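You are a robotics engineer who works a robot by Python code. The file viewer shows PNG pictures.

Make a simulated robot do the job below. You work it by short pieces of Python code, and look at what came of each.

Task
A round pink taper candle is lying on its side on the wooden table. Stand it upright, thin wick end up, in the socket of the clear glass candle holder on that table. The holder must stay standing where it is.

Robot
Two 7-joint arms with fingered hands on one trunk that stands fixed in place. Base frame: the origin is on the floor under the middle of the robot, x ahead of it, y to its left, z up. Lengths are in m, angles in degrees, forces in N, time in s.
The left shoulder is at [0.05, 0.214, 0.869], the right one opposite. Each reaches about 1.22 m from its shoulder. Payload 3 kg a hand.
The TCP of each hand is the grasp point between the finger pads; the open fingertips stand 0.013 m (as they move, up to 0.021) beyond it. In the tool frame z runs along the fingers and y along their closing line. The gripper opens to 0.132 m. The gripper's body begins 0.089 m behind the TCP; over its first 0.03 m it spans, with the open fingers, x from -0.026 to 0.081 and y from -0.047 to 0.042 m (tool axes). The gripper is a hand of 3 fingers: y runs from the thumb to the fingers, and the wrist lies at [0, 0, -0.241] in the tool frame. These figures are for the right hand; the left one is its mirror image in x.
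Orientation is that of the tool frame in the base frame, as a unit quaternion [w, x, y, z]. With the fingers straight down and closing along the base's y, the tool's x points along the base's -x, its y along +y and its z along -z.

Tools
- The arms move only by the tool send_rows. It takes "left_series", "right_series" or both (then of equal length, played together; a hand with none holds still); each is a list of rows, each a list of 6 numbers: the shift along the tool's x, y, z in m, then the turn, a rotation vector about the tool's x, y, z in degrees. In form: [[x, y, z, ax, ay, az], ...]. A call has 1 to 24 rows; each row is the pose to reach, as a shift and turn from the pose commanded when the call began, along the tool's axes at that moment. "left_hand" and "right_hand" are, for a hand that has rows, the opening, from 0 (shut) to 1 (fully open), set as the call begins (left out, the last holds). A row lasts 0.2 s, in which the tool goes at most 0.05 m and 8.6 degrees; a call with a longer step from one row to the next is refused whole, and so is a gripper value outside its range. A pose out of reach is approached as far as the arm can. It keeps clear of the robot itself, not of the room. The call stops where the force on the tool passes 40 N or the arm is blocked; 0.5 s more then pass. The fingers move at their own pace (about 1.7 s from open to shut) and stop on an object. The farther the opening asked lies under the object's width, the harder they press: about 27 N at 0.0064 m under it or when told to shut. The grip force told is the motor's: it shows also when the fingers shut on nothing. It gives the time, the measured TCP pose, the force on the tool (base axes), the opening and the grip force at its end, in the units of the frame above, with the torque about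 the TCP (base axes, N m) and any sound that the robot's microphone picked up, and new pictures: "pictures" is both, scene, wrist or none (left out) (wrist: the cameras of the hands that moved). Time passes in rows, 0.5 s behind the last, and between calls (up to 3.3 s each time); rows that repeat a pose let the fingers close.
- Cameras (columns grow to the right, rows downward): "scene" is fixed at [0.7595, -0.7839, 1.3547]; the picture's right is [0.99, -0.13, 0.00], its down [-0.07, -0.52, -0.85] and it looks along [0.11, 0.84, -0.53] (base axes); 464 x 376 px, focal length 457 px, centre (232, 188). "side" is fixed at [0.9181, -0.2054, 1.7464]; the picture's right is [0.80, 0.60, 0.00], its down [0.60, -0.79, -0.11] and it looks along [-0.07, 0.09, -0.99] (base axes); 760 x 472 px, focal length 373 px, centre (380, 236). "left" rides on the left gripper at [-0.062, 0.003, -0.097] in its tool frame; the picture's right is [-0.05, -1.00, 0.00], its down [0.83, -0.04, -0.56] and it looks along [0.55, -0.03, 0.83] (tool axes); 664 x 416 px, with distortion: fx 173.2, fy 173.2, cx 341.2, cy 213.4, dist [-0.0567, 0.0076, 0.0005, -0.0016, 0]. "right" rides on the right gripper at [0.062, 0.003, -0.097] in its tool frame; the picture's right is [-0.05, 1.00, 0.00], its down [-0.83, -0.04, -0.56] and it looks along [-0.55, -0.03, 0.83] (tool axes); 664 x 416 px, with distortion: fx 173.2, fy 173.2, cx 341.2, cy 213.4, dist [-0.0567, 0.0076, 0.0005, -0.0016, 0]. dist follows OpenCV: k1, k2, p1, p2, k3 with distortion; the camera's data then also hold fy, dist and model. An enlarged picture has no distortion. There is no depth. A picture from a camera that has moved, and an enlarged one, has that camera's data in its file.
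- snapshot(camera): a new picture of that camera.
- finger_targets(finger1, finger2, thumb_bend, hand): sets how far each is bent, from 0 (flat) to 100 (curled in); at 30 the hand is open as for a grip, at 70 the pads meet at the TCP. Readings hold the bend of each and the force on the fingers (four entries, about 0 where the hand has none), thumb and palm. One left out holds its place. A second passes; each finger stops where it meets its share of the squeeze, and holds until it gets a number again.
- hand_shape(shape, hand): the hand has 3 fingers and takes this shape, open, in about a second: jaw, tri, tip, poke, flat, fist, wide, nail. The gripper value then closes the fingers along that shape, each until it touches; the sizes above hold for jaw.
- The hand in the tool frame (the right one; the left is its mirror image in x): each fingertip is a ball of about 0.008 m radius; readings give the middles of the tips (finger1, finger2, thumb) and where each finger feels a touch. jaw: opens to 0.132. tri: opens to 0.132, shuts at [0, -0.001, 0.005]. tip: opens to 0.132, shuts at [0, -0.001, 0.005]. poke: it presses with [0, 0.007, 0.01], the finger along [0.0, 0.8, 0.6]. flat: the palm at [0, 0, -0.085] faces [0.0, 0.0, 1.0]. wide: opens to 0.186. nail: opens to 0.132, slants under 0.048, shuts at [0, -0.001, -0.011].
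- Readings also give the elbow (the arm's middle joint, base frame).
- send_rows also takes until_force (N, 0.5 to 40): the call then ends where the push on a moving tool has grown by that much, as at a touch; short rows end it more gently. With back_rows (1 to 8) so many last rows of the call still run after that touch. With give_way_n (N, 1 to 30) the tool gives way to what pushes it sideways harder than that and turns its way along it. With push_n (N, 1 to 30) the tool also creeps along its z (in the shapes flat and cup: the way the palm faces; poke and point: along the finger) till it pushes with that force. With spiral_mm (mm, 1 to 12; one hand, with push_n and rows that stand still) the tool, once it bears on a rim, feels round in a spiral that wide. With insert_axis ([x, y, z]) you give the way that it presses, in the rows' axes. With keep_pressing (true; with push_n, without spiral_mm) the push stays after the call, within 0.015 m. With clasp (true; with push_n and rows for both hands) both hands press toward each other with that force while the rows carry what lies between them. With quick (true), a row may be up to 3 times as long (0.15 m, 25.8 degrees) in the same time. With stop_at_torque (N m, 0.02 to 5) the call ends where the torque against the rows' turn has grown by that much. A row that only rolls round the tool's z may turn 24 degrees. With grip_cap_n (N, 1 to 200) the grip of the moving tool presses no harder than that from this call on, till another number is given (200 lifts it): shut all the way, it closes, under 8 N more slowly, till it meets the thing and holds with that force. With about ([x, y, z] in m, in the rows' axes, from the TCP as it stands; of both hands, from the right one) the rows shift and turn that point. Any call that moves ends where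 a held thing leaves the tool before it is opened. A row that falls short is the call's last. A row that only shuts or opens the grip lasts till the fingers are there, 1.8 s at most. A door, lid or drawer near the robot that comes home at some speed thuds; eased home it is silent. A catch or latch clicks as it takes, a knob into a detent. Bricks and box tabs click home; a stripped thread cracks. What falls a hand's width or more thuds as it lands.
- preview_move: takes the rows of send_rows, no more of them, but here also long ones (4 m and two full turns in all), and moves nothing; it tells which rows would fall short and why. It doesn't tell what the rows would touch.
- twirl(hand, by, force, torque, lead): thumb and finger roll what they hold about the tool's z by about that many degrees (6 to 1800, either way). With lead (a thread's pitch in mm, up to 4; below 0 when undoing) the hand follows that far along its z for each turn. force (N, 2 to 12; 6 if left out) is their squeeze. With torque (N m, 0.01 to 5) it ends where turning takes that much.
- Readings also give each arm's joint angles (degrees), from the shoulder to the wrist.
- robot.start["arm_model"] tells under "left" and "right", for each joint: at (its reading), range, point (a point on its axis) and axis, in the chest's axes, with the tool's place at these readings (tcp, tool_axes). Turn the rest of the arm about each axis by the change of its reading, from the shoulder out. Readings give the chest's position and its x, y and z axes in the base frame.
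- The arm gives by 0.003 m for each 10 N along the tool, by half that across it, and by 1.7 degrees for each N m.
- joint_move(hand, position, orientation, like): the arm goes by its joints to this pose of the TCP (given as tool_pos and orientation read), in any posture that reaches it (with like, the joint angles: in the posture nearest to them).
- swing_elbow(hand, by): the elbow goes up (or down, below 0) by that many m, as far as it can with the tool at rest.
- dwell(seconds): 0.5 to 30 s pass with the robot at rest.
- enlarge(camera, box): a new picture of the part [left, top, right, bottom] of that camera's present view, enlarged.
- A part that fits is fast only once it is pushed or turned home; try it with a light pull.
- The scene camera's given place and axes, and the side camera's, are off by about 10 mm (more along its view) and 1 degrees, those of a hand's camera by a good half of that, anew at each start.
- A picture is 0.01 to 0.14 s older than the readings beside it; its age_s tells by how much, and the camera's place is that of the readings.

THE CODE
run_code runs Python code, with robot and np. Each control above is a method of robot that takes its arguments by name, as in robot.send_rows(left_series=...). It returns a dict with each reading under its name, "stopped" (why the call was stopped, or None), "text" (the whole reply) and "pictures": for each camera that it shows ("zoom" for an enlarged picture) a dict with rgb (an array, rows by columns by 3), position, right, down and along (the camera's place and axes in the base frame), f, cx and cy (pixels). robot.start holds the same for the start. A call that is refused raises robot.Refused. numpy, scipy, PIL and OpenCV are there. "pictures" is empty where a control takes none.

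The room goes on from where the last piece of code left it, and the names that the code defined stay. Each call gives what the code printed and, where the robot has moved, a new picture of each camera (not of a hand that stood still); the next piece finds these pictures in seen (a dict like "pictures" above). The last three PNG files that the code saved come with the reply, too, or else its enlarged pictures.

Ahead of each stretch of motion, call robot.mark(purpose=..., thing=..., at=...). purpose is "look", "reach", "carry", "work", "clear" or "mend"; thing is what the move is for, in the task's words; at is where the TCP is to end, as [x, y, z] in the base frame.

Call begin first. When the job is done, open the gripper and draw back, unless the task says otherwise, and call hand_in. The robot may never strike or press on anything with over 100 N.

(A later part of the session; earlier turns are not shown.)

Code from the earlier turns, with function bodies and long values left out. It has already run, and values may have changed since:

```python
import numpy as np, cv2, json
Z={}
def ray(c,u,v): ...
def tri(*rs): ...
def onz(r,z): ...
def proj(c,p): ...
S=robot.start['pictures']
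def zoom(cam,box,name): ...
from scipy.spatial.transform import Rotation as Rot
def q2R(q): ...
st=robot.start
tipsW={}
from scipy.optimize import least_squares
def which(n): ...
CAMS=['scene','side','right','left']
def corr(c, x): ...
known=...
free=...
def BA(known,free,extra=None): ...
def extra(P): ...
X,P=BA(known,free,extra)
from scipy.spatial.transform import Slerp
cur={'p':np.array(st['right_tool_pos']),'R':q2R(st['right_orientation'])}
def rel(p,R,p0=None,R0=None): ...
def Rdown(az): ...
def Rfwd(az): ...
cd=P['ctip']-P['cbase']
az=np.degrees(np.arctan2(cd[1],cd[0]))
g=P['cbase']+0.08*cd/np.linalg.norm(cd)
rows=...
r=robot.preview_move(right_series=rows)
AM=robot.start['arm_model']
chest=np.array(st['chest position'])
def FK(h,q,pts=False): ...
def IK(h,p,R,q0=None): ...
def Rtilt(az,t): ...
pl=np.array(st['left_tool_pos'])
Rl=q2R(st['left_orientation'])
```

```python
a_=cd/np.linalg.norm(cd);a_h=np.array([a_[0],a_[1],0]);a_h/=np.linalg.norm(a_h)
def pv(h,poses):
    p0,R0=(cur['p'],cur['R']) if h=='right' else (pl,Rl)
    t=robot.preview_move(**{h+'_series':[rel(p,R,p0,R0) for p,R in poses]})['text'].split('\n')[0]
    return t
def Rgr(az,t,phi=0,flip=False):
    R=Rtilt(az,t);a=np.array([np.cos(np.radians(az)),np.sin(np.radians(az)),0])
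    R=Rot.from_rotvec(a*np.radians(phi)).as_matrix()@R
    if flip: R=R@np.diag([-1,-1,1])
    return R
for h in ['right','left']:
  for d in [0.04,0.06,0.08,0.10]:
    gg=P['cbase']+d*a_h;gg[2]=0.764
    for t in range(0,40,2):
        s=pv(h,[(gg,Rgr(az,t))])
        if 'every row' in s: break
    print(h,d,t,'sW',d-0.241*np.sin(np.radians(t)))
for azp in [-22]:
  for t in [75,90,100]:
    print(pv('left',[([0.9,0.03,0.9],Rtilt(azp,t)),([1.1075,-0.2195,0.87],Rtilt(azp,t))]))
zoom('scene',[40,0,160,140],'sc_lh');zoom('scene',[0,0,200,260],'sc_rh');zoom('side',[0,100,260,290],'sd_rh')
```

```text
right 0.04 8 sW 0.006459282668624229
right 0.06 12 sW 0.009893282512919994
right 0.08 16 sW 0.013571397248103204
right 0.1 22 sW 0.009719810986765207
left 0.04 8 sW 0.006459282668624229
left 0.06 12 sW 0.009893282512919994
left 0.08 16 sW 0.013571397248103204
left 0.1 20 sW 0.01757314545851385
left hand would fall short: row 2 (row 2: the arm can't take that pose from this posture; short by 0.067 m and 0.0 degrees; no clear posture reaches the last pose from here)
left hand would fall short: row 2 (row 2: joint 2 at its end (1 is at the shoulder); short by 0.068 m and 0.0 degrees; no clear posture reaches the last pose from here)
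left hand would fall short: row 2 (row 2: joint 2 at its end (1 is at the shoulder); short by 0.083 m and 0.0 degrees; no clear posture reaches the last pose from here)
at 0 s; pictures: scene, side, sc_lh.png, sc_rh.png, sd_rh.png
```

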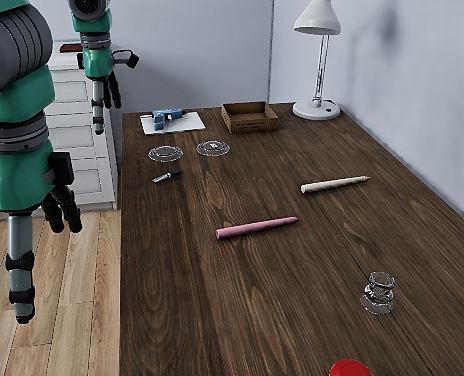

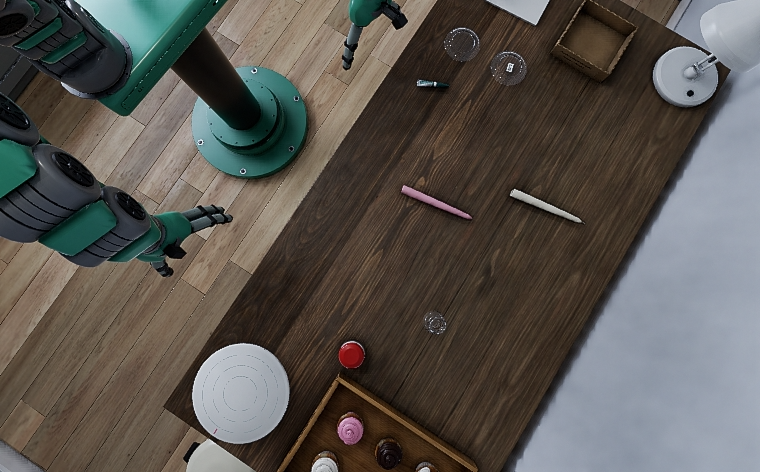

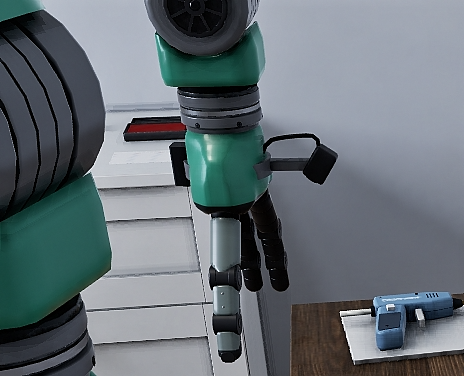

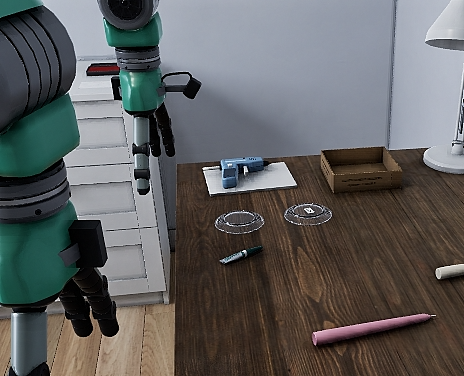

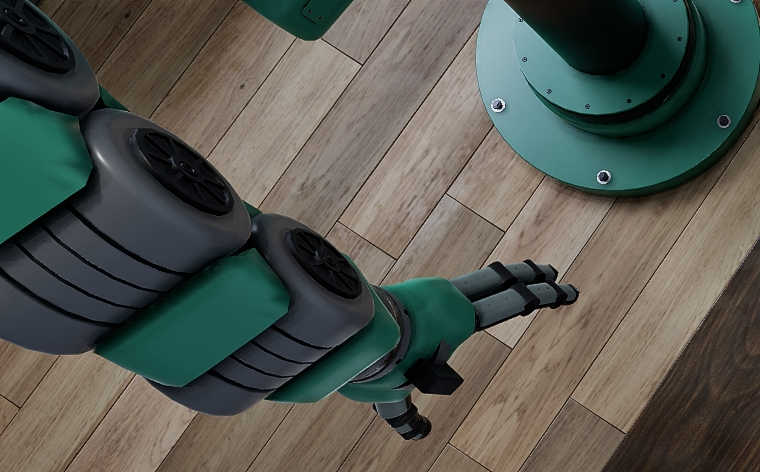

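```python
def ease(n):
    s=np.linspace(0,1,n+1)[1:];return s*s*(3-2*s)
def line(p1,R1,n,p0=None,R0=None):
    p0=cur['p'] if p0 is None else np.array(p0);R0=cur['R'] if R0 is None else R0
    sl=Slerp([0,1],Rot.from_matrix([R0,R1]))
    return [(p0+(np.array(p1)-p0)*s,sl(s).as_matrix()) for s in ease(n)]
def show(r):
    for k in ['stopped','clock','right_tool_pos','right_orientation','right_contact_force','right_moment','right_opening','right_finger_force','right_finger forces','right_fingertips','right_joint angles','right_elbow']:
        print(k,r.get(k))
    print([l for l in r['text'].split('\n') if not l.startswith(('left_','right_','chest','clock'))])
def go(poses,**kw):
    rows=[rel(p,R) for p,R in poses]
    r=robot.send_rows(right_series=rows,**kw)
    pm=np.array(r['right_tool_pos']);Rm=q2R(r['right_orientation'])
    if r['stopped'] is None and np.linalg.norm(pm-poses[-1][0])<0.004 and 'until_force' not in kw and 'push_n' not in kw:
        cur['p'],cur['R']=np.array(poses[-1][0],float),poses[-1][1]
    else: cur['p'],cur['R']=pm,Rm
    cur['pm'],cur['Rm']=pm,Rm
    show(r);return r
print('table edge',onz(ray(corr(S['scene'],X['scene']),121,250),0.749),onz(ray(corr(S['scene'],X['scene']),121,150),0.749))
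R1=Rtilt(az,12);g1=P['cbase']+0.035*a_h;g1[2]=0.769
pre1=g1-0.07*R1[:,2]
g1b=g1-0.135*a_h
g2=g1b+0.06*a_h
print(g1,pre1,g1b,g2)
print(pv('right',line(pre1,R1,18)+[(g1,R1),(g1b,R1),(g2,Rdown(az)),(g2+[0,0,0.08],Rtilt(az,5)),([1.1075,-0.2195,0.92],Rfwd(0)),([1.1075,-0.2195,0.87],Rfwd(0))]))
```

```text
table edge [ 0.6225 -0.0044  0.749 ] [0.583  0.4869 0.749 ]
[0.8659 0.0213 0.769 ] [0.8518 0.0179 0.8375] [ 0.7347 -0.0104  0.769 ] [0.793  0.0037 0.769 ]
every row is in reach
at 0 s; pictures: scene, side
```

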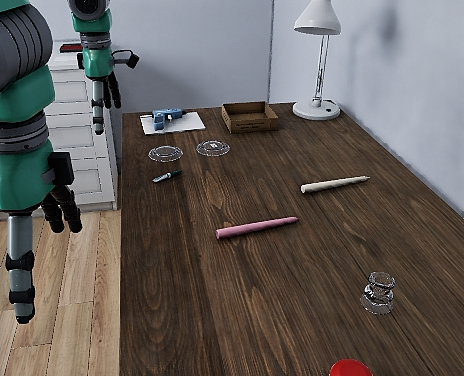

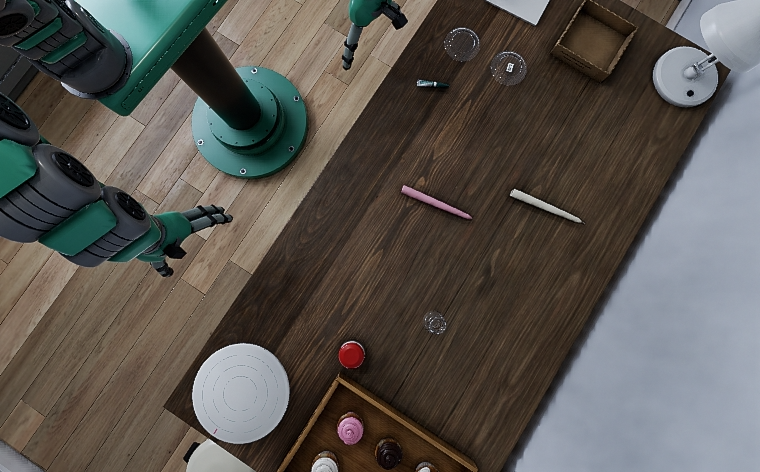

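```python
pre1=g1-0.055*R1[:,2]
robot.mark(purpose="reach",thing="pink taper candle",at=[float(v) for v in g1])
r=go(line(pre1,R1,18),right_hand=0.3)
zoom('scene',[190,160,320,260],'sc_2');zoom('side',[380,160,500,240],'sd_2');zoom('right',[220,120,460,330],'r_2')
```

```text
stopped None
clock 4.0
right_tool_pos [0.8549, 0.0188, 0.8226]
right_orientation [0.102, -0.119, 0.988, 0.01]
right_contact_force [-0.1, 0.4, -0.9]
right_moment [0.01, -0.03, 0.01]
right_opening 0.0393
right_finger_force 0.0
right_finger forces [0.0, 0.0, 0.0, 0.0, 0.1, 0.0]
right_fingertips [[0.0116, 0.027, 0.0049], [-0.012, 0.0262, 0.0048], [-0.0004, -0.0281, 0.0042]]
right_joint angles [-2.7, 25.5, -9.3, 2.9, 2.5, 26.4, -82.6]
right_elbow [0.568, -0.0809, 1.1493]
["right joints allow a turn about the tool's z of: [260.0, -90.0]"]
at 4 s; pictures: scene, right, side, sc_2.png, sd_2.png, r_2.png
```

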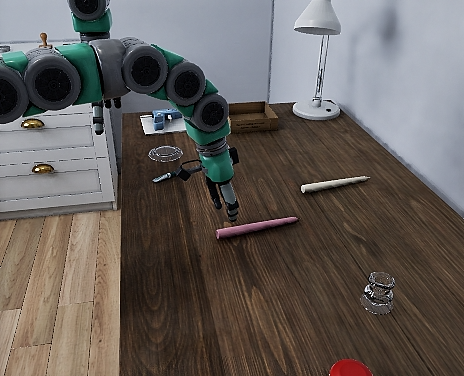

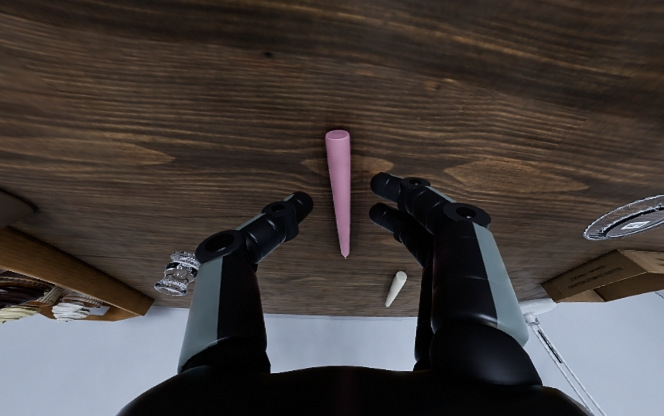

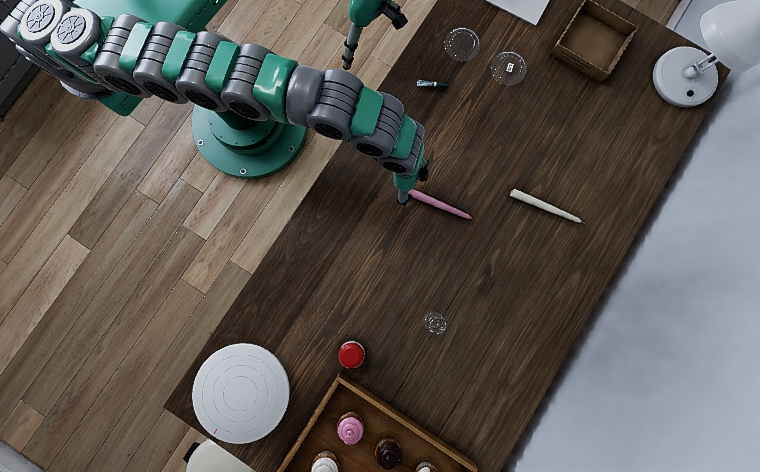

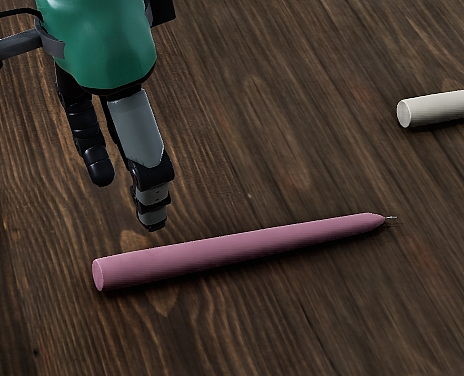

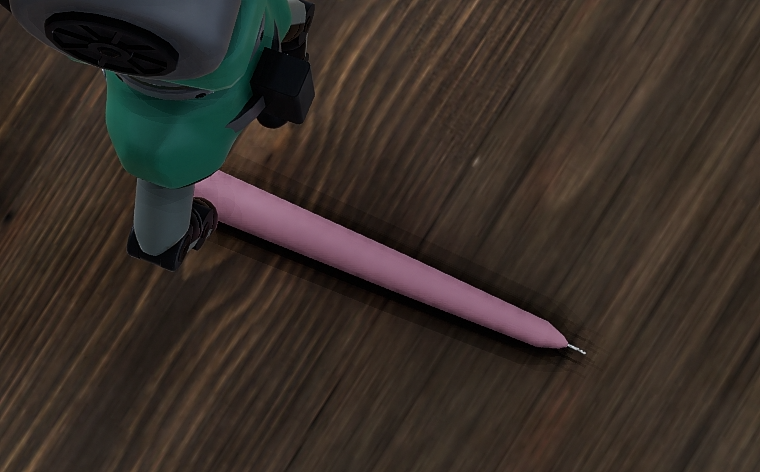

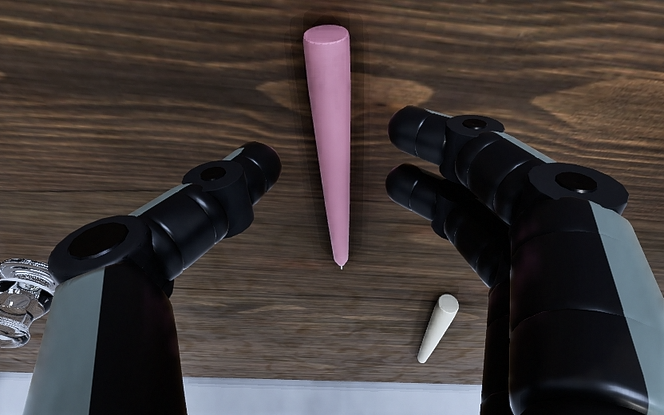

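```python
zoom('right',[310,115,366,155],'r_2b');zoom('right',[320,235,420,315],'r_2t');zoom('right',[145,240,215,305],'r_2h')
print(r['text'])
```

```text
clock: 4.0
left_tool_pos: [0.6038, 0.1822, 0.9835]
left_orientation: [0.0, 0.047, 0.999, 0.0]
left_contact_force: [-1.4, -0.2, -0.5]
left_moment: [0.02, 0.0, 0.04]
left_opening: 0.1317
left_finger_force: 0.1
left_shape: jaw
left_bend: [30.0, 30.0, 30.0]
left_finger forces: [0.0, 0.1, 0.0, 0.0, 0.0, 0.0]
left_fingertips: [[-0.0126, 0.0732, 0.0052], [0.0122, 0.0741, 0.005], [-0.0002, -0.0747, 0.0037]]
left_joint angles: [0.3, 8.6, -3.2, 20.6, 6.1, 23.9, 85.3]
left_elbow: [0.3808, 0.1839, 1.3919]
right_tool_pos: [0.8549, 0.0188, 0.8226]
right_orientation: [0.102, -0.119, 0.988, 0.01]
right_contact_force: [-0.1, 0.4, -0.9]
right_moment: [0.01, -0.03, 0.01]
right_opening: 0.0393
right_finger_force: 0.0
right_shape: jaw
right_bend: [58.0, 58.0, 58.0]
right_finger forces: [0.0, 0.0, 0.0, 0.0, 0.1, 0.0]
right_fingertips: [[0.0116, 0.027, 0.0049], [-0.012, 0.0262, 0.0048], [-0.0004, -0.0281, 0.0042]]
right_joint angles: [-2.7, 25.5, -9.3, 2.9, 2.5, 26.4, -82.6]
right_elbow: [0.568, -0.0809, 1.1493]
right joints allow a turn about the tool's z of: [260.0, -90.0]
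chest position: [0.0003, -0.0003, 0.9526]
chest axes: [[1.0, 0.0, 0.0], [0.0, 1.0, 0.0], [0.0, 0.0, 1.0]]
at 4 s; pictures: r_2b.png, r_2t.png, r_2h.png
```

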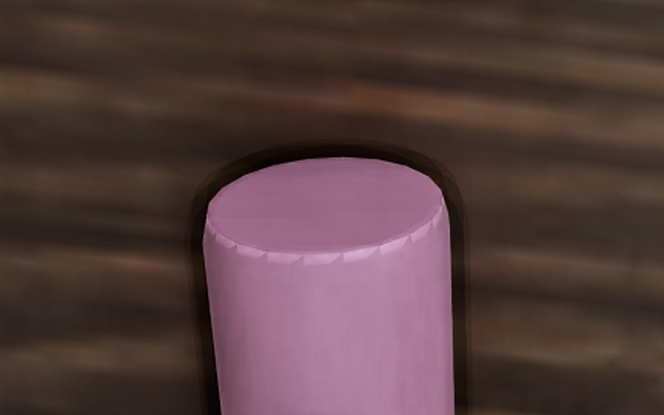

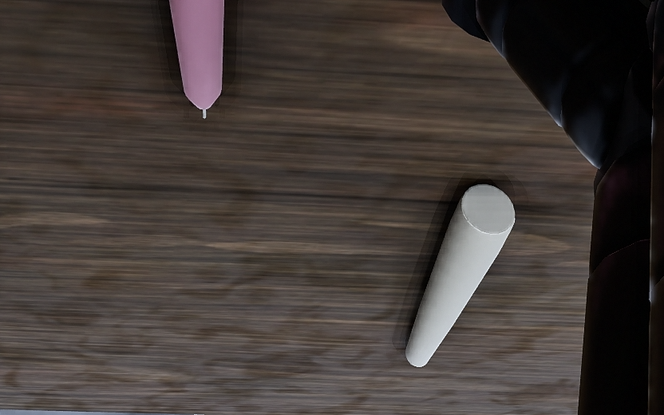

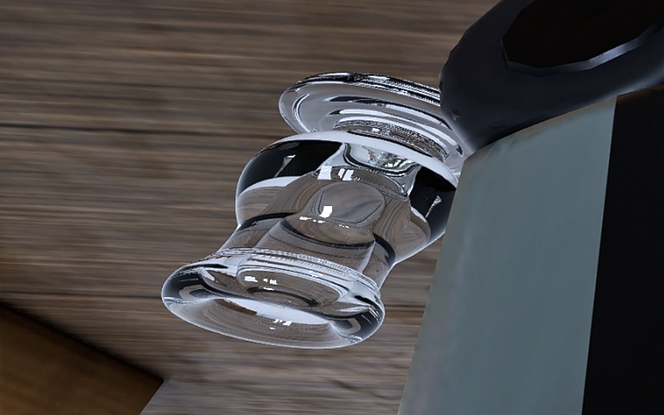

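```python
def tipsnow(r):
    R=q2R(r['right_orientation']);p=np.array(r['right_tool_pos']);return [p+R@np.array(t) for t in r['right_fingertips']]
T2=tipsnow(r)
for t in T2: print(proj(Z['r_2'],t),proj(corr(Z['r_2'],X['right']),t),0.008*Z['r_2']['f']/((t-Z['r_2']['position'])@Z['r_2']['along']),proj(corr(Z['sc_2'],X['scene']),t))
print(proj(corr(Z['r_2b'],X['right']),P['cbase']),proj(corr(Z['r_2t'],X['right']),P['ctip']),proj(corr(Z['r_2h'],X['right']),P['htop']))
known+= [('r_2',T2[0],(412,130),3),('r_2',T2[1],(407,185),3),('r_2',T2[2],(258,164),3),('sc_2',T2[0],(102,174),3),('sc_2',T2[2],(153,218),3)]
free['cbase'].append(('r_2b',(325,204),4));free['ctip'].append(('r_2t',(204,108),2));free['wick'].append(('r_2t',(204,118),2));free['htop'].append(('r_2h',(272,308),4))
free['wb']=[('r_2t',(488,209),2),('sc_2',(404,114),1.5)]
X,P=BA(known,free,extra)
```

```text
[411.2383 140.4461] [413.8033 139.1036] 23.151712544963946 [102.1232 172.4397]
[404.2294 195.9251] [406.7061 194.1933] 20.7397123453831 [137.4759 159.3306]
[258.8772 177.8071] [262.8536 176.3465] 21.677939722548615 [151.4063 211.5952]
[363.1058 231.2847] [212.318  104.4949] [299.0166 313.9858]
scene [-0.0013 -0.0028 -0.0174] [ 0.8699  0.1789 -0.5969]
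side [-0.0002  0.0017  0.0096] [-0.5078  0.0873  0.007 ]
right [0.0003 0.0035 0.0006] [-0.2577 -0.222  -0.251 ]
left [-0.0018  0.0004 -0.0014] [ 0.0674 -0.0521 -0.2425]
cbase [0.8324 0.0107 0.7635] [0.0008 0.0007 0.0013]
ctip [1.0263 0.0579 0.7591] [0.0013 0.001  0.0013]
wick [1.0344 0.06   0.7581] [0.0013 0.001  0.0014]
htop [ 1.1061 -0.2199  0.8087] [0.0015 0.001  0.0016]
hbot [ 1.1054 -0.22    0.7552] [0.0017 0.0011 0.0017]
gtip [0.763  0.3197 0.759 ] [0.001  0.0023 0.0019]
g1 [0.6907 0.2696 0.7561] [0.0009 0.0022 0.002 ]
g2 [0.6824 0.2855 0.7537] [0.0009 0.0023 0.0021]
lab [0.8659 0.4612 0.7639] [0.0013 0.0035 0.0027]
wb [1.0705 0.1779 0.7644] [0.0019 0.0017 0.0016]
chi2 33.61263068829537 63
[-0.7  0.1 -0.1  0.2  0.5 -0.5  1.2  0.9 -0.2  0.5  0.1 -0.1 -0.2 -0.2
 -0.5  0.1  0.5  1.2 -0.6 -2.   0.1 -0.4 -0.7  0.3  0.3  0.9 -0.1  0.7
 -0.5 -0.8 -0.2 -0.3  0.2  0.7  0.1 -0.1 -0.3 -0.7  0.2  0.1 -0.4 -0.3
  0.4 -0.4 -0.4  0.1  0.2 -0.2  0.7  1.1 -0.9 -1.3  0.1  0.9  0.2  0.5
  0.   0.   1.   0.4 -0.3 -0.8 -0.4  0.2  0.1 -0.2 -0.3  0.6  0.2 -0.
 -0.6 -0.1  0.6  0.3  0.2 -0.2 -0.6  0.   0.5  0.1  0.2  0.  -0.1 -0.1
 -0.1 -0.1  0.  -0.2  0.7  0.1 -0.6 -0.1  0.7]
at 4 s; pictures: none, as the robot has not moved
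```

```python
cd=P['ctip']-P['cbase'];az=np.degrees(np.arctan2(cd[1],cd[0]));a_h=np.array([cd[0],cd[1],0]);a_h/=np.linalg.norm(a_h);print(az)
g1=P['cbase']+0.034*a_h;g1[2]=0.775
poses=line(g1,R1,6)+[(g1-[0,0,0.0012*i],R1) for i in range(1,10)]
poses+=[(poses[-1][0]+[0,0,0.0015],R1)]
r=go(poses,until_force=3,back_rows=1)
zoom('right',[260,130,420,260],'r_3');zoom('scene',[195,190,275,255],'sc_3')
```

```text
13.677378453005677
stopped None
clock 8.8
right_tool_pos [0.866, 0.0181, 0.7694]
right_orientation [0.103, -0.119, 0.987, 0.01]
right_contact_force [-0.3, 0.3, 0.4]
right_moment [0.0, -0.01, 0.01]
right_opening 0.0399
right_finger_force 0.1
right_finger forces [0.0, 0.1, 0.1, 0.1, 0.0, 0.1]
right_fingertips [[0.0114, 0.0282, 0.0048], [-0.012, 0.0262, 0.0048], [-0.0004, -0.0281, 0.0042]]
right_joint angles [-2.7, 27.7, -9.2, 1.9, 0.4, 25.7, -82.5]
right_elbow [0.5782, -0.0807, 1.1026]
["right joints allow a turn about the tool's z of: [260.0, -90.0]", 'a touch in row 15; it went on from row 16']
at 9 s; pictures: scene, right, side, r_3.png, sc_3.png
```

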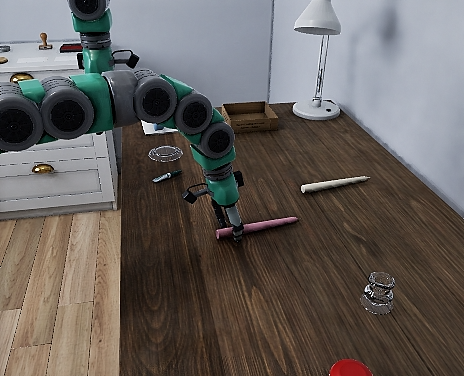

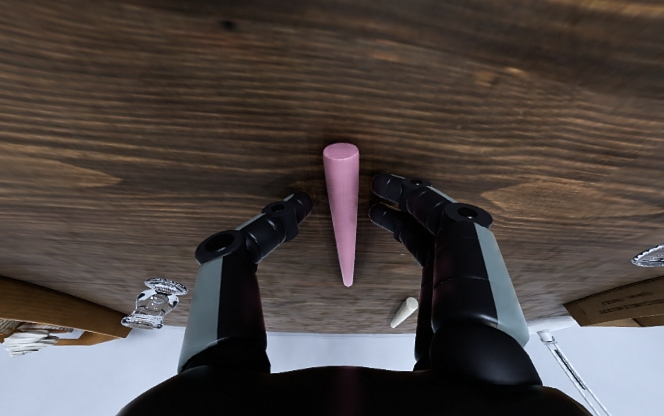

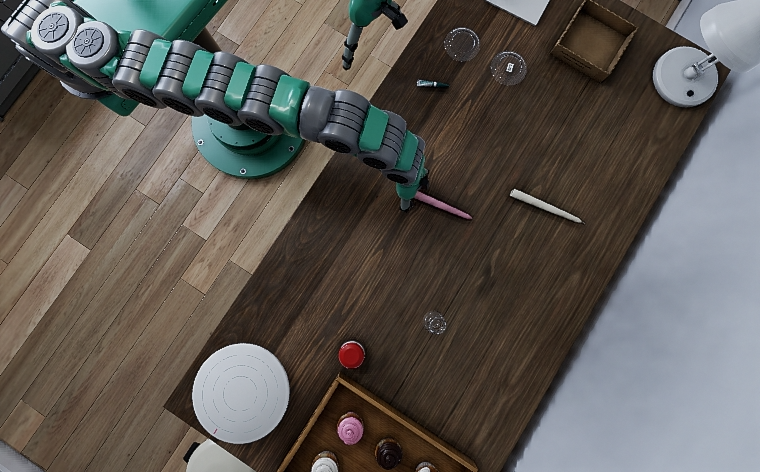

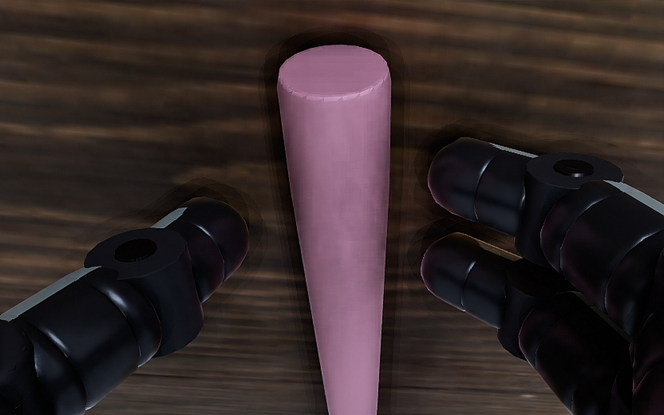

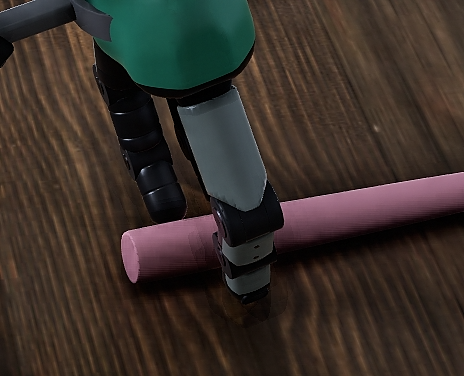

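```python
cur['R']=R1
r=go([(cur['p'].copy(),R1)],right_hand=0.0,grip_cap_n=10)
zoom('right',[260,130,420,260],'r_4')
```

```text
stopped None
clock 10.3
right_tool_pos [0.866, 0.018, 0.7694]
right_orientation [0.103, -0.119, 0.987, 0.01]
right_contact_force [-0.2, 0.3, -0.8]
right_moment [-0.01, -0.01, -0.02]
right_opening 0.017
right_finger_force 9.6
right_finger forces [2.6, 2.0, 0.0, 0.0, 4.5, 0.0]
right_fingertips [[0.0124, 0.016, 0.0047], [-0.0119, 0.0139, 0.0049], [0.0001, -0.0185, 0.004]]
right_joint angles [-2.7, 27.7, -9.2, 1.9, 0.4, 25.7, -82.5]
right_elbow [0.5782, -0.0807, 1.1026]
["right joints allow a turn about the tool's z of: [260.0, -90.0]"]
at 10 s; pictures: scene, right, side, r_4.png
```

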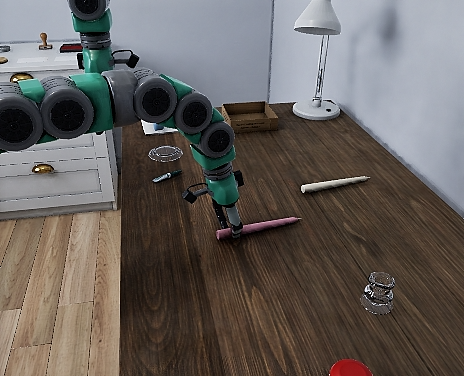

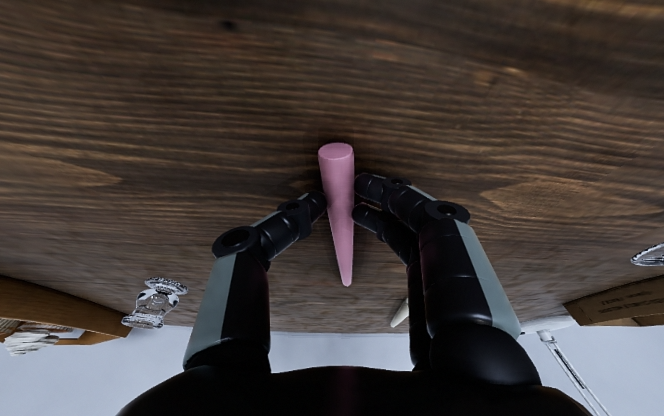

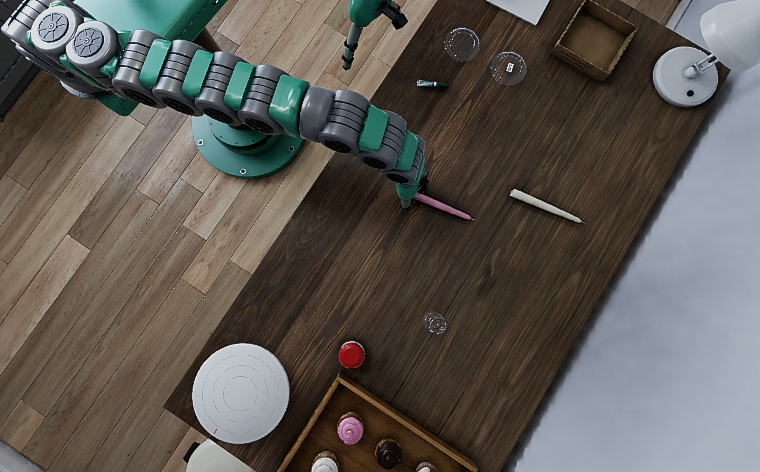

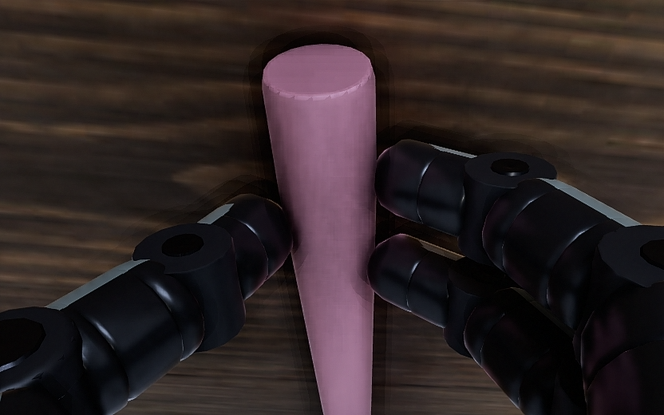

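```python
p0=cur['p'].copy();p1=p0-0.13*a_h
robot.mark(purpose="carry",thing="pink taper candle (draw it nearer, into reach for a square grip)",at=[float(v) for v in p1])
n=9;ss=ease(n)
poses=[(p0+(p1-p0)*s+[0,0,0.004*np.sin(np.pi*(i+1)/n)**0.5 if i<n-1 else 0],R1) for i,s in enumerate(ss)]
r=go(poses)
zoom('right',[260,130,420,300],'r_5');zoom('scene',[140,200,270,280],'sc_5');zoom('side',[350,160,460,225],'sd_5')
```

```text
stopped None
clock 12.5
right_tool_pos [0.7394, -0.0132, 0.7691]
right_orientation [0.105, -0.118, 0.987, 0.012]
right_contact_force [1.5, -0.5, 2.4]
right_moment [-0.05, -0.02, -0.06]
right_opening 0.0158
right_finger_force 9.9
right_finger forces [4.1, 3.8, 0.1, 0.0, 8.4, 0.0]
right_fingertips [[0.0122, 0.0155, 0.0048], [-0.0125, 0.013, 0.0049], [-0.0003, -0.0171, 0.0046]]
right_joint angles [-4.9, 18.0, -10.5, 17.6, 15.1, 14.1, -90.5]
right_elbow [0.4968, -0.0716, 1.2164]
["right joints allow a turn about the tool's z of: [260.0, -80.0]"]
at 13 s; pictures: scene, right, side, r_5.png, sc_5.png, sd_5.png
```

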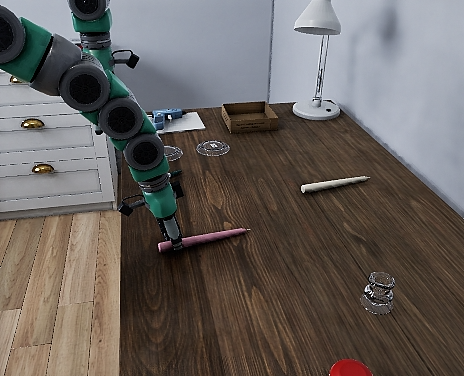

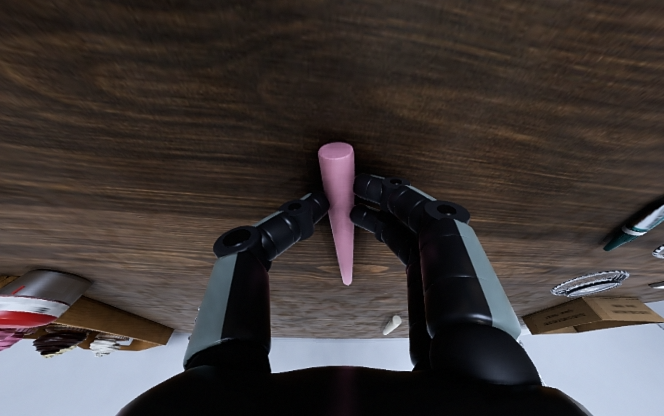

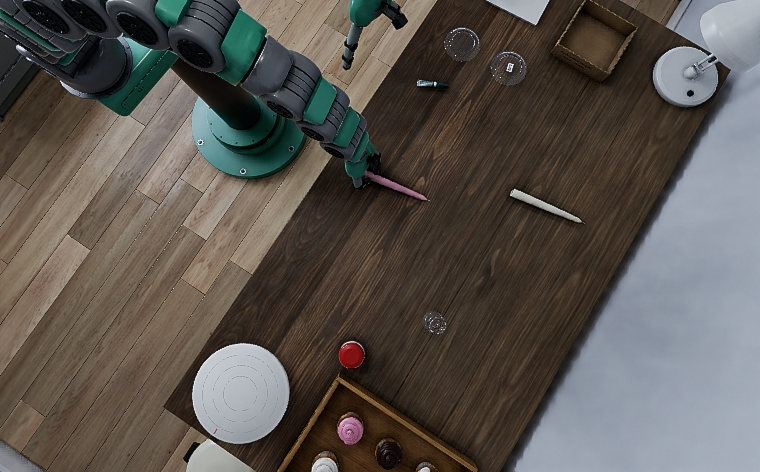

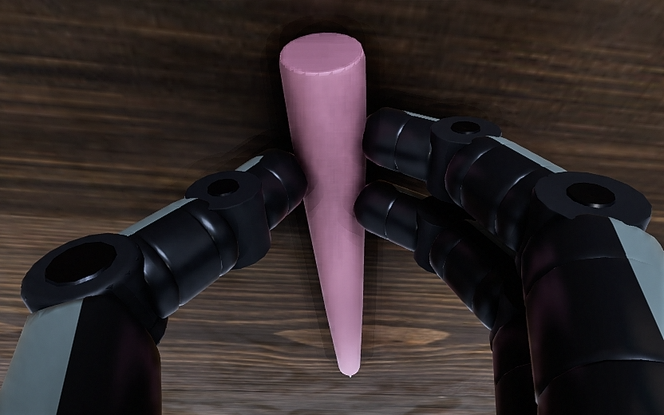

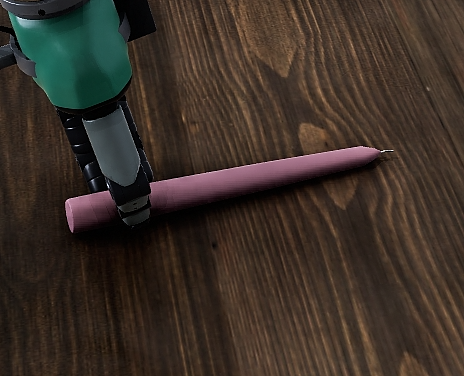

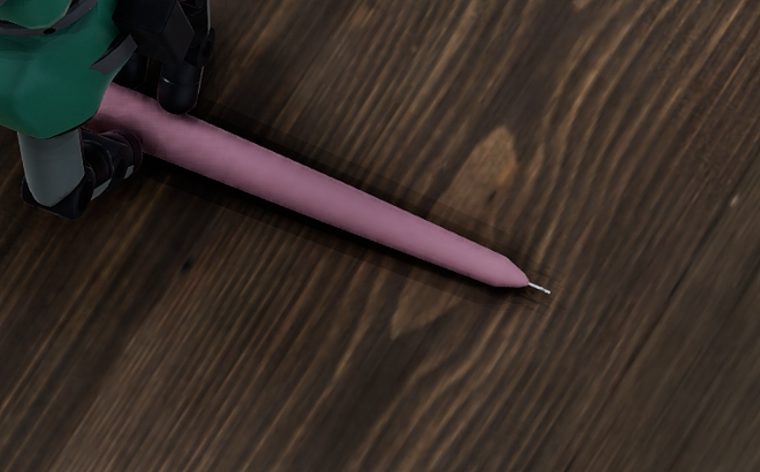

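```python
def C(n): return corr(Z[n],X[which(n)])
b=tri(ray(C('sc_5'),70.5,215),ray(C('r_5'),321,53));t=tri(ray(C('sc_5'),381,153),ray(C('sd_5'),528,282),ray(C('r_5'),350,373))
print(b,t)
cb,ct=b[0],t[0];cd=ct-cb;print(np.linalg.norm(cd),np.degrees(np.arctan2(cd[1],cd[0])))
az2=np.degrees(np.arctan2(cd[1],cd[0]));a2=np.array([cd[0],cd[1],0]);a2/=np.linalg.norm(a2)
g2=cb+0.08*a2;print(g2)
R2=Rdown(az2)
print(pv('right',[([g2[0],g2[1],0.766],R2),([g2[0],g2[1],0.82],R2),([1.04,-0.22,0.92],Rfwd(0)),([1.10,-0.22,0.91],Rfwd(0)),([1.10,-0.22,0.86],Rfwd(0))]))
```

```text
(array([ 0.7065, -0.0208,  0.7623]), [np.float64(0.000643445917574545), np.float64(0.0006434459175743677)]) (array([0.8999, 0.0279, 0.7576]), [np.float64(0.0007882326754846629), np.float64(0.0006602887652217285), np.float64(0.0005346164584570543)])
0.19955360401996416 14.153478452192141
[ 0.7841 -0.0013  0.7623]
every row is in reach
at 13 s; pictures: scene, side
```

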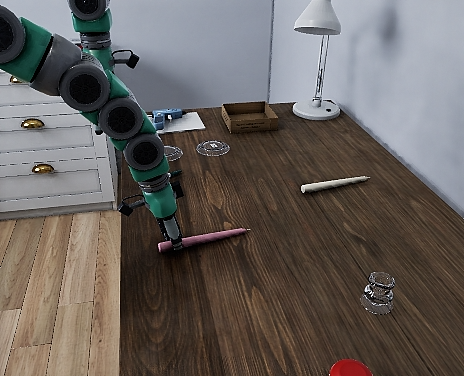

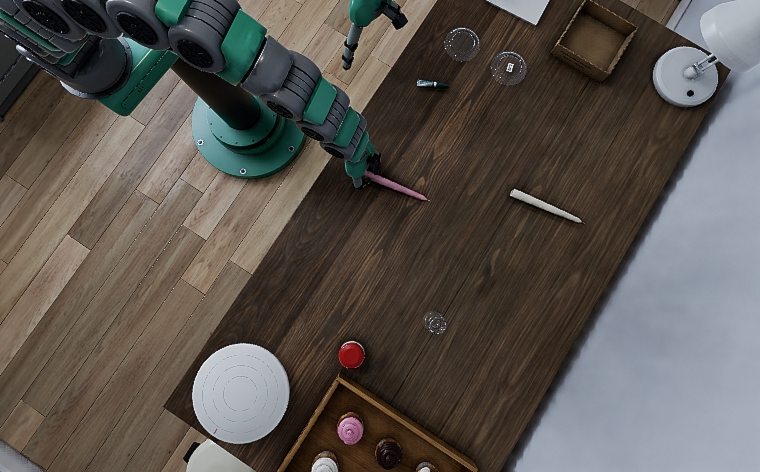

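```python
G2=np.array([g2[0],g2[1],0.7668])
robot.mark(purpose="reach",thing="pink taper candle (square grip near its middle)",at=[float(v) for v in G2])
p0=cur['p'].copy()
mid=line(G2,R2,7)
mid=[(p+[0,0,0.003*np.sin(np.pi*(i+1)/7)],R) for i,(p,R) in enumerate(mid)]
r=go([(p0,R1),(p0,R1)]+mid,right_hand=0.3)
zoom('right',[260,60,420,290],'r_6');zoom('scene',[140,200,270,280],'sc_6');zoom('side',[350,160,460,225],'sd_6')
```

```text
stopped None
clock 15.8
right_tool_pos [0.7832, -0.0019, 0.7673]
right_orientation [0.002, -0.123, 0.992, 0.0]
right_contact_force [0.1, -0.9, 0.3]
right_moment [-0.01, -0.02, 0.01]
right_opening 0.0402
right_finger_force 0.1
right_finger forces [0.0, 0.1, 0.0, 0.1, 0.0, 0.0]
right_fingertips [[0.013, 0.0271, 0.005], [-0.0128, 0.0282, 0.0051], [0.0002, -0.0283, 0.004]]
right_joint angles [-1.3, 24.8, -10.3, 5.9, 5.5, 26.9, -83.7]
right_elbow [0.5598, -0.0841, 1.1416]
["right joints allow a turn about the tool's z of: [270.0, -90.0]"]
at 16 s; pictures: scene, right, side, r_6.png, sc_6.png, sd_6.png
```

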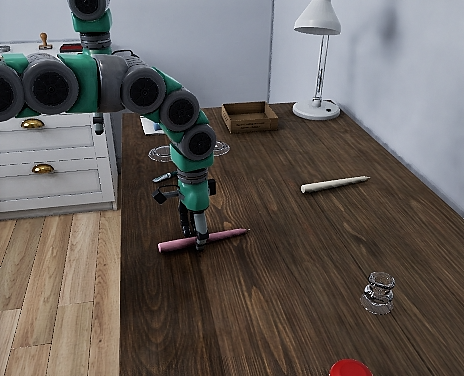

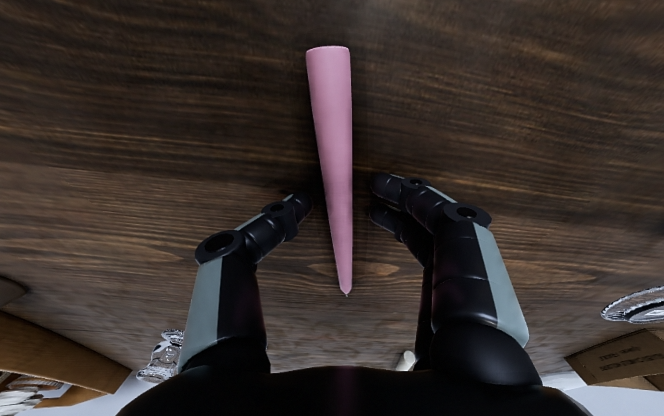

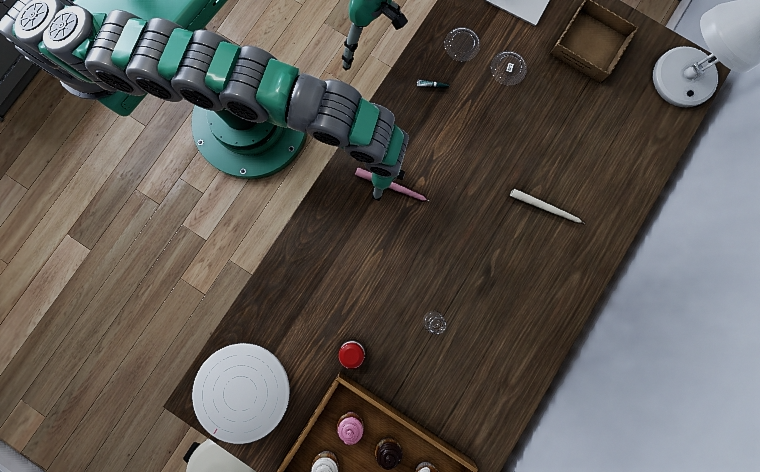

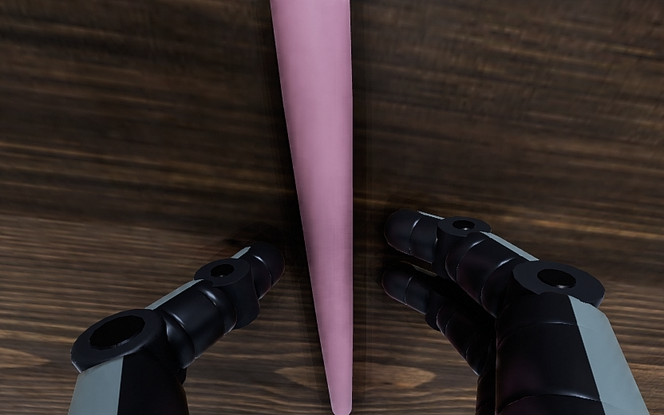

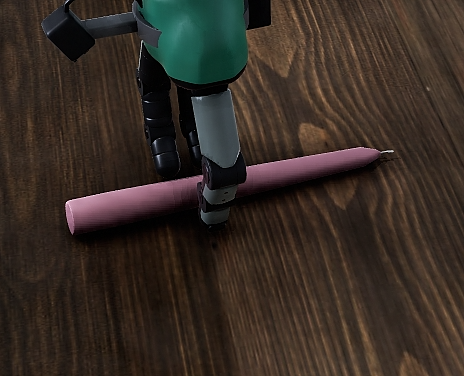

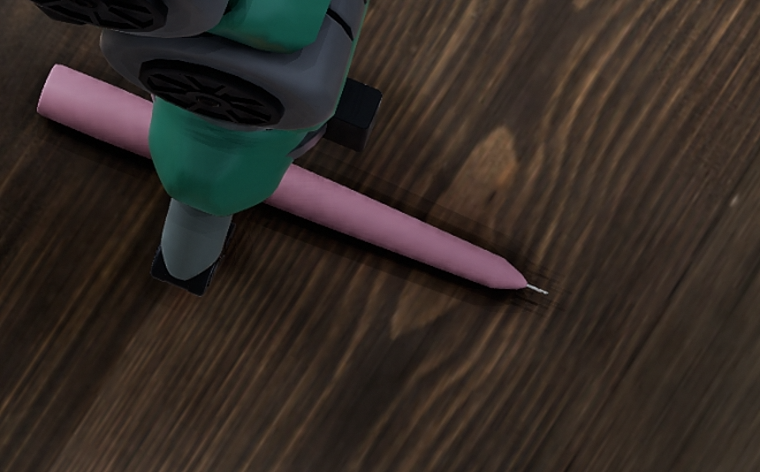

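```python
G2b=cur['p']+[0,0,-0.0012]
r=go([(G2b,R2)]*7,right_hand=0.0,grip_cap_n=16)
zoom('right',[260,30,420,310],'r_7');zoom('scene',[140,200,270,280],'sc_7');zoom('side',[350,160,460,225],'sd_7')
```

```text
stopped None
clock 17.7
right_tool_pos [0.7835, -0.0005, 0.7658]
right_orientation [0.002, -0.123, 0.992, 0.0]
right_contact_force [0.6, 0.1, 0.2]
right_moment [0.01, 0.02, -0.03]
right_opening 0.015
right_finger_force 16.4
right_finger forces [5.2, 3.7, 0.1, 0.0, 8.8, 0.1]
right_fingertips [[0.0119, 0.014, 0.0057], [-0.0123, 0.0125, 0.005], [0.0004, -0.0172, 0.0043]]
right_joint angles [-1.3, 24.8, -10.3, 5.9, 5.5, 26.9, -83.7]
right_elbow [0.5609, -0.0837, 1.1427]
["right joints allow a turn about the tool's z of: [270.0, -90.0]"]
at 18 s; pictures: scene, right, side, r_7.png, sc_7.png, sd_7.png
```

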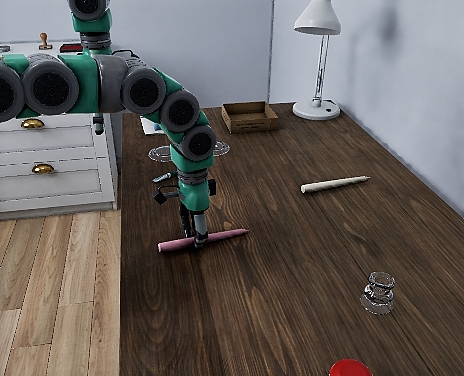

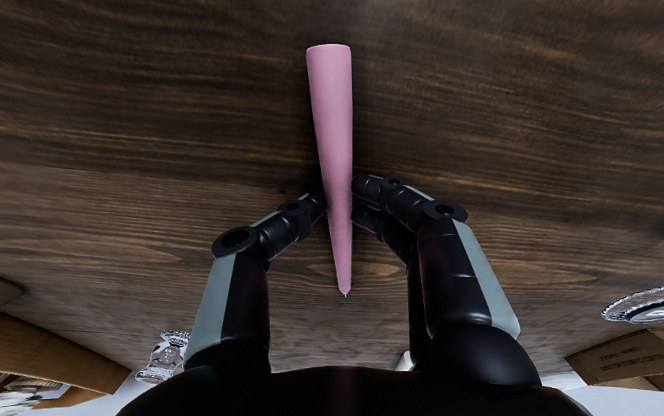

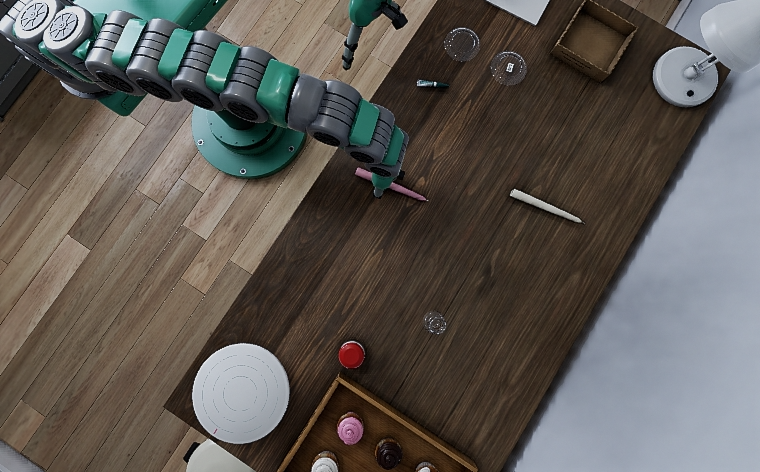

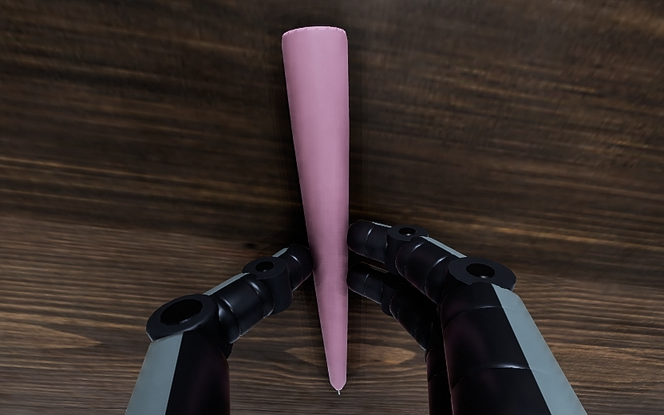

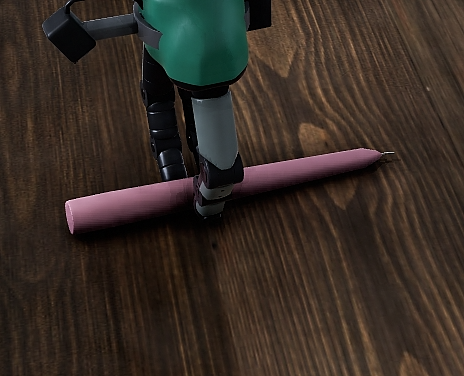

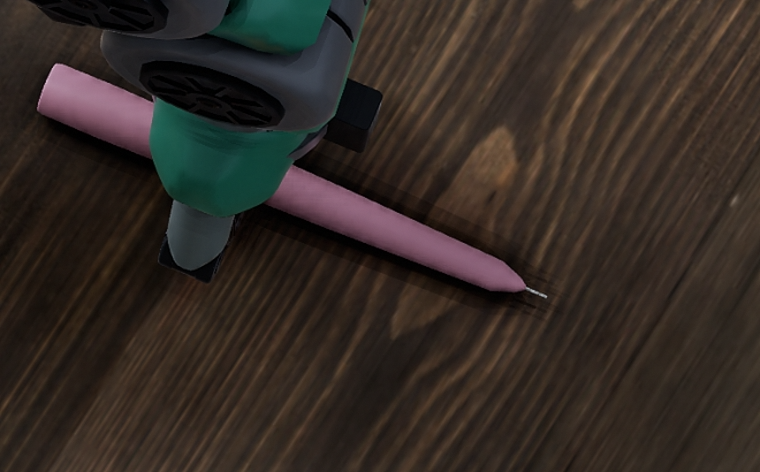

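```python
b=tri(ray(C('sc_7'),69.5,217),ray(C('sd_7'),47,88));t=tri(ray(C('sc_7'),382,155),ray(C('sd_7'),525,289),ray(C('r_7'),338.5,388))
print(b,t)
pm,Rm=cur['pm'],cur['Rm']
bT=Rm.T@(b[0]-pm);tT=Rm.T@(t[0]-pm);print(bT,tT)
def place_R(axT,azh):
    R=Rfwd(azh);a=R@axT/np.linalg.norm(axT);v=np.cross(a,[0,0,1]);return Rot.from_rotvec(v/np.linalg.norm(v)*np.arcsin(np.linalg.norm(v))).as_matrix()@R
R3=place_R(tT-bT,0);H=P['htop'].copy()
p3=H+[0,0,0.012]-R3@bT;print(p3,R3)
p0=cur['p'].copy()
def bez(ps,s):
    ps=[np.array(p,float) for p in ps]
    while len(ps)>1: ps=[a+(b-a)*s for a,b in zip(ps,ps[1:])]
    return ps[0]
ctrl=[p0,p0+[0,0,0.14],p3+[-0.04,0.025,0.06],p3]
sl=Slerp([0,1],Rot.from_matrix([R2,R3]))
path=[]
for s in ease(24):
    u=np.clip((s-0.04)/0.9,0,1);u=0.6*u+0.4*u*u*(3-2*u)
    path.append((bez(ctrl,s),sl(u).as_matrix()))
pp=p0;RR=R2
for p,R in path:
    print(p,p+R@bT,round(np.linalg.norm(p-pp),3),round(np.degrees(Rot.from_matrix(RR.T@R).magnitude()),1));pp,RR=p,R
print(pv('right',path))
```

```text
(array([ 0.7062, -0.024 ,  0.7639]), [np.float64(0.0003587679520979838), np.float64(0.00035876795209789143)]) (array([0.9004, 0.0256, 0.757 ]), [np.float64(0.0005520733306865182), np.float64(0.0005795305509414165), np.float64(0.00041163065392193826)])
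[ 0.0807 -0.0039  0.0016] [-0.1197 -0.0033  0.0093]
[ 1.1014 -0.2162  0.9013] [[ 0.0385 -0.0001  0.9993]
 [ 0.003   1.     -0.0001]
 [-0.9993  0.003   0.0385]]
[ 0.7841 -0.0013  0.7677] [ 0.7068 -0.0248  0.7661] 0.002 0.0
[ 0.7844 -0.0015  0.7738] [ 0.7071 -0.025   0.7722] 0.006 0.0
[ 0.7856 -0.0023  0.7832] [ 0.7083 -0.0258  0.7813] 0.01 0.2
[ 0.7884 -0.0043  0.7953] [ 0.7112 -0.0274  0.7906] 0.013 2.1
[ 0.7938 -0.0079  0.8095] [ 0.7167 -0.0305  0.8008] 0.016 2.9
[ 0.8024 -0.0138  0.8249] [ 0.7259 -0.0357  0.8111] 0.019 3.8
[ 0.8148 -0.0223  0.841 ] [ 0.7394 -0.0433  0.8208] 0.022 4.7
[ 0.831  -0.0334  0.8569] [ 0.7577 -0.0532  0.8294] 0.025 5.6
[ 0.8511 -0.0471  0.8722] [ 0.7809 -0.0656  0.8365] 0.029 6.4
[ 0.8744 -0.063   0.8861] [ 0.8089 -0.0799  0.842 ] 0.032 7.0
[ 0.9003 -0.0807  0.8983] [ 0.8407 -0.0958  0.8459] 0.034 7.5
[ 0.9277 -0.0994  0.9085] [ 0.8754 -0.1126  0.8483] 0.035 7.7
[ 0.9556 -0.1184  0.9162] [ 0.9116 -0.1298  0.8495] 0.035 7.7
[ 0.9829 -0.1369  0.9216] [ 0.9475 -0.1466  0.8496] 0.033 7.4
[ 1.0084 -0.1542  0.9245] [ 0.9817 -0.1624  0.8487] 0.031 6.9
[ 1.0314 -0.1697  0.9252] [ 1.0128 -0.1765  0.8469] 0.028 6.2
[ 1.0511 -0.183   0.9239] [ 1.0398 -0.1887  0.8441] 0.024 5.4
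[ 1.0672 -0.1938  0.9211] [ 1.062  -0.1987  0.8406] 0.02 4.5
[ 1.0797 -0.2021  0.9172] [ 1.0794 -0.2063  0.8365] 0.016 3.6
[ 1.0888 -0.2081  0.9127] [ 1.0922 -0.2119  0.8321] 0.012 2.7
[ 1.0949 -0.2121  0.9084] [ 1.0996 -0.2158  0.8278] 0.009 0.9
[ 1.0987 -0.2146  0.9047] [ 1.1034 -0.2182  0.8241] 0.006 0.0
[ 1.1007 -0.2158  0.9022] [ 1.1054 -0.2195  0.8216] 0.003 0.0
[ 1.1014 -0.2162  0.9013] [ 1.1061 -0.2199  0.8207] 0.001 0.0
every row is in reach
at 18 s; pictures: scene, side
```

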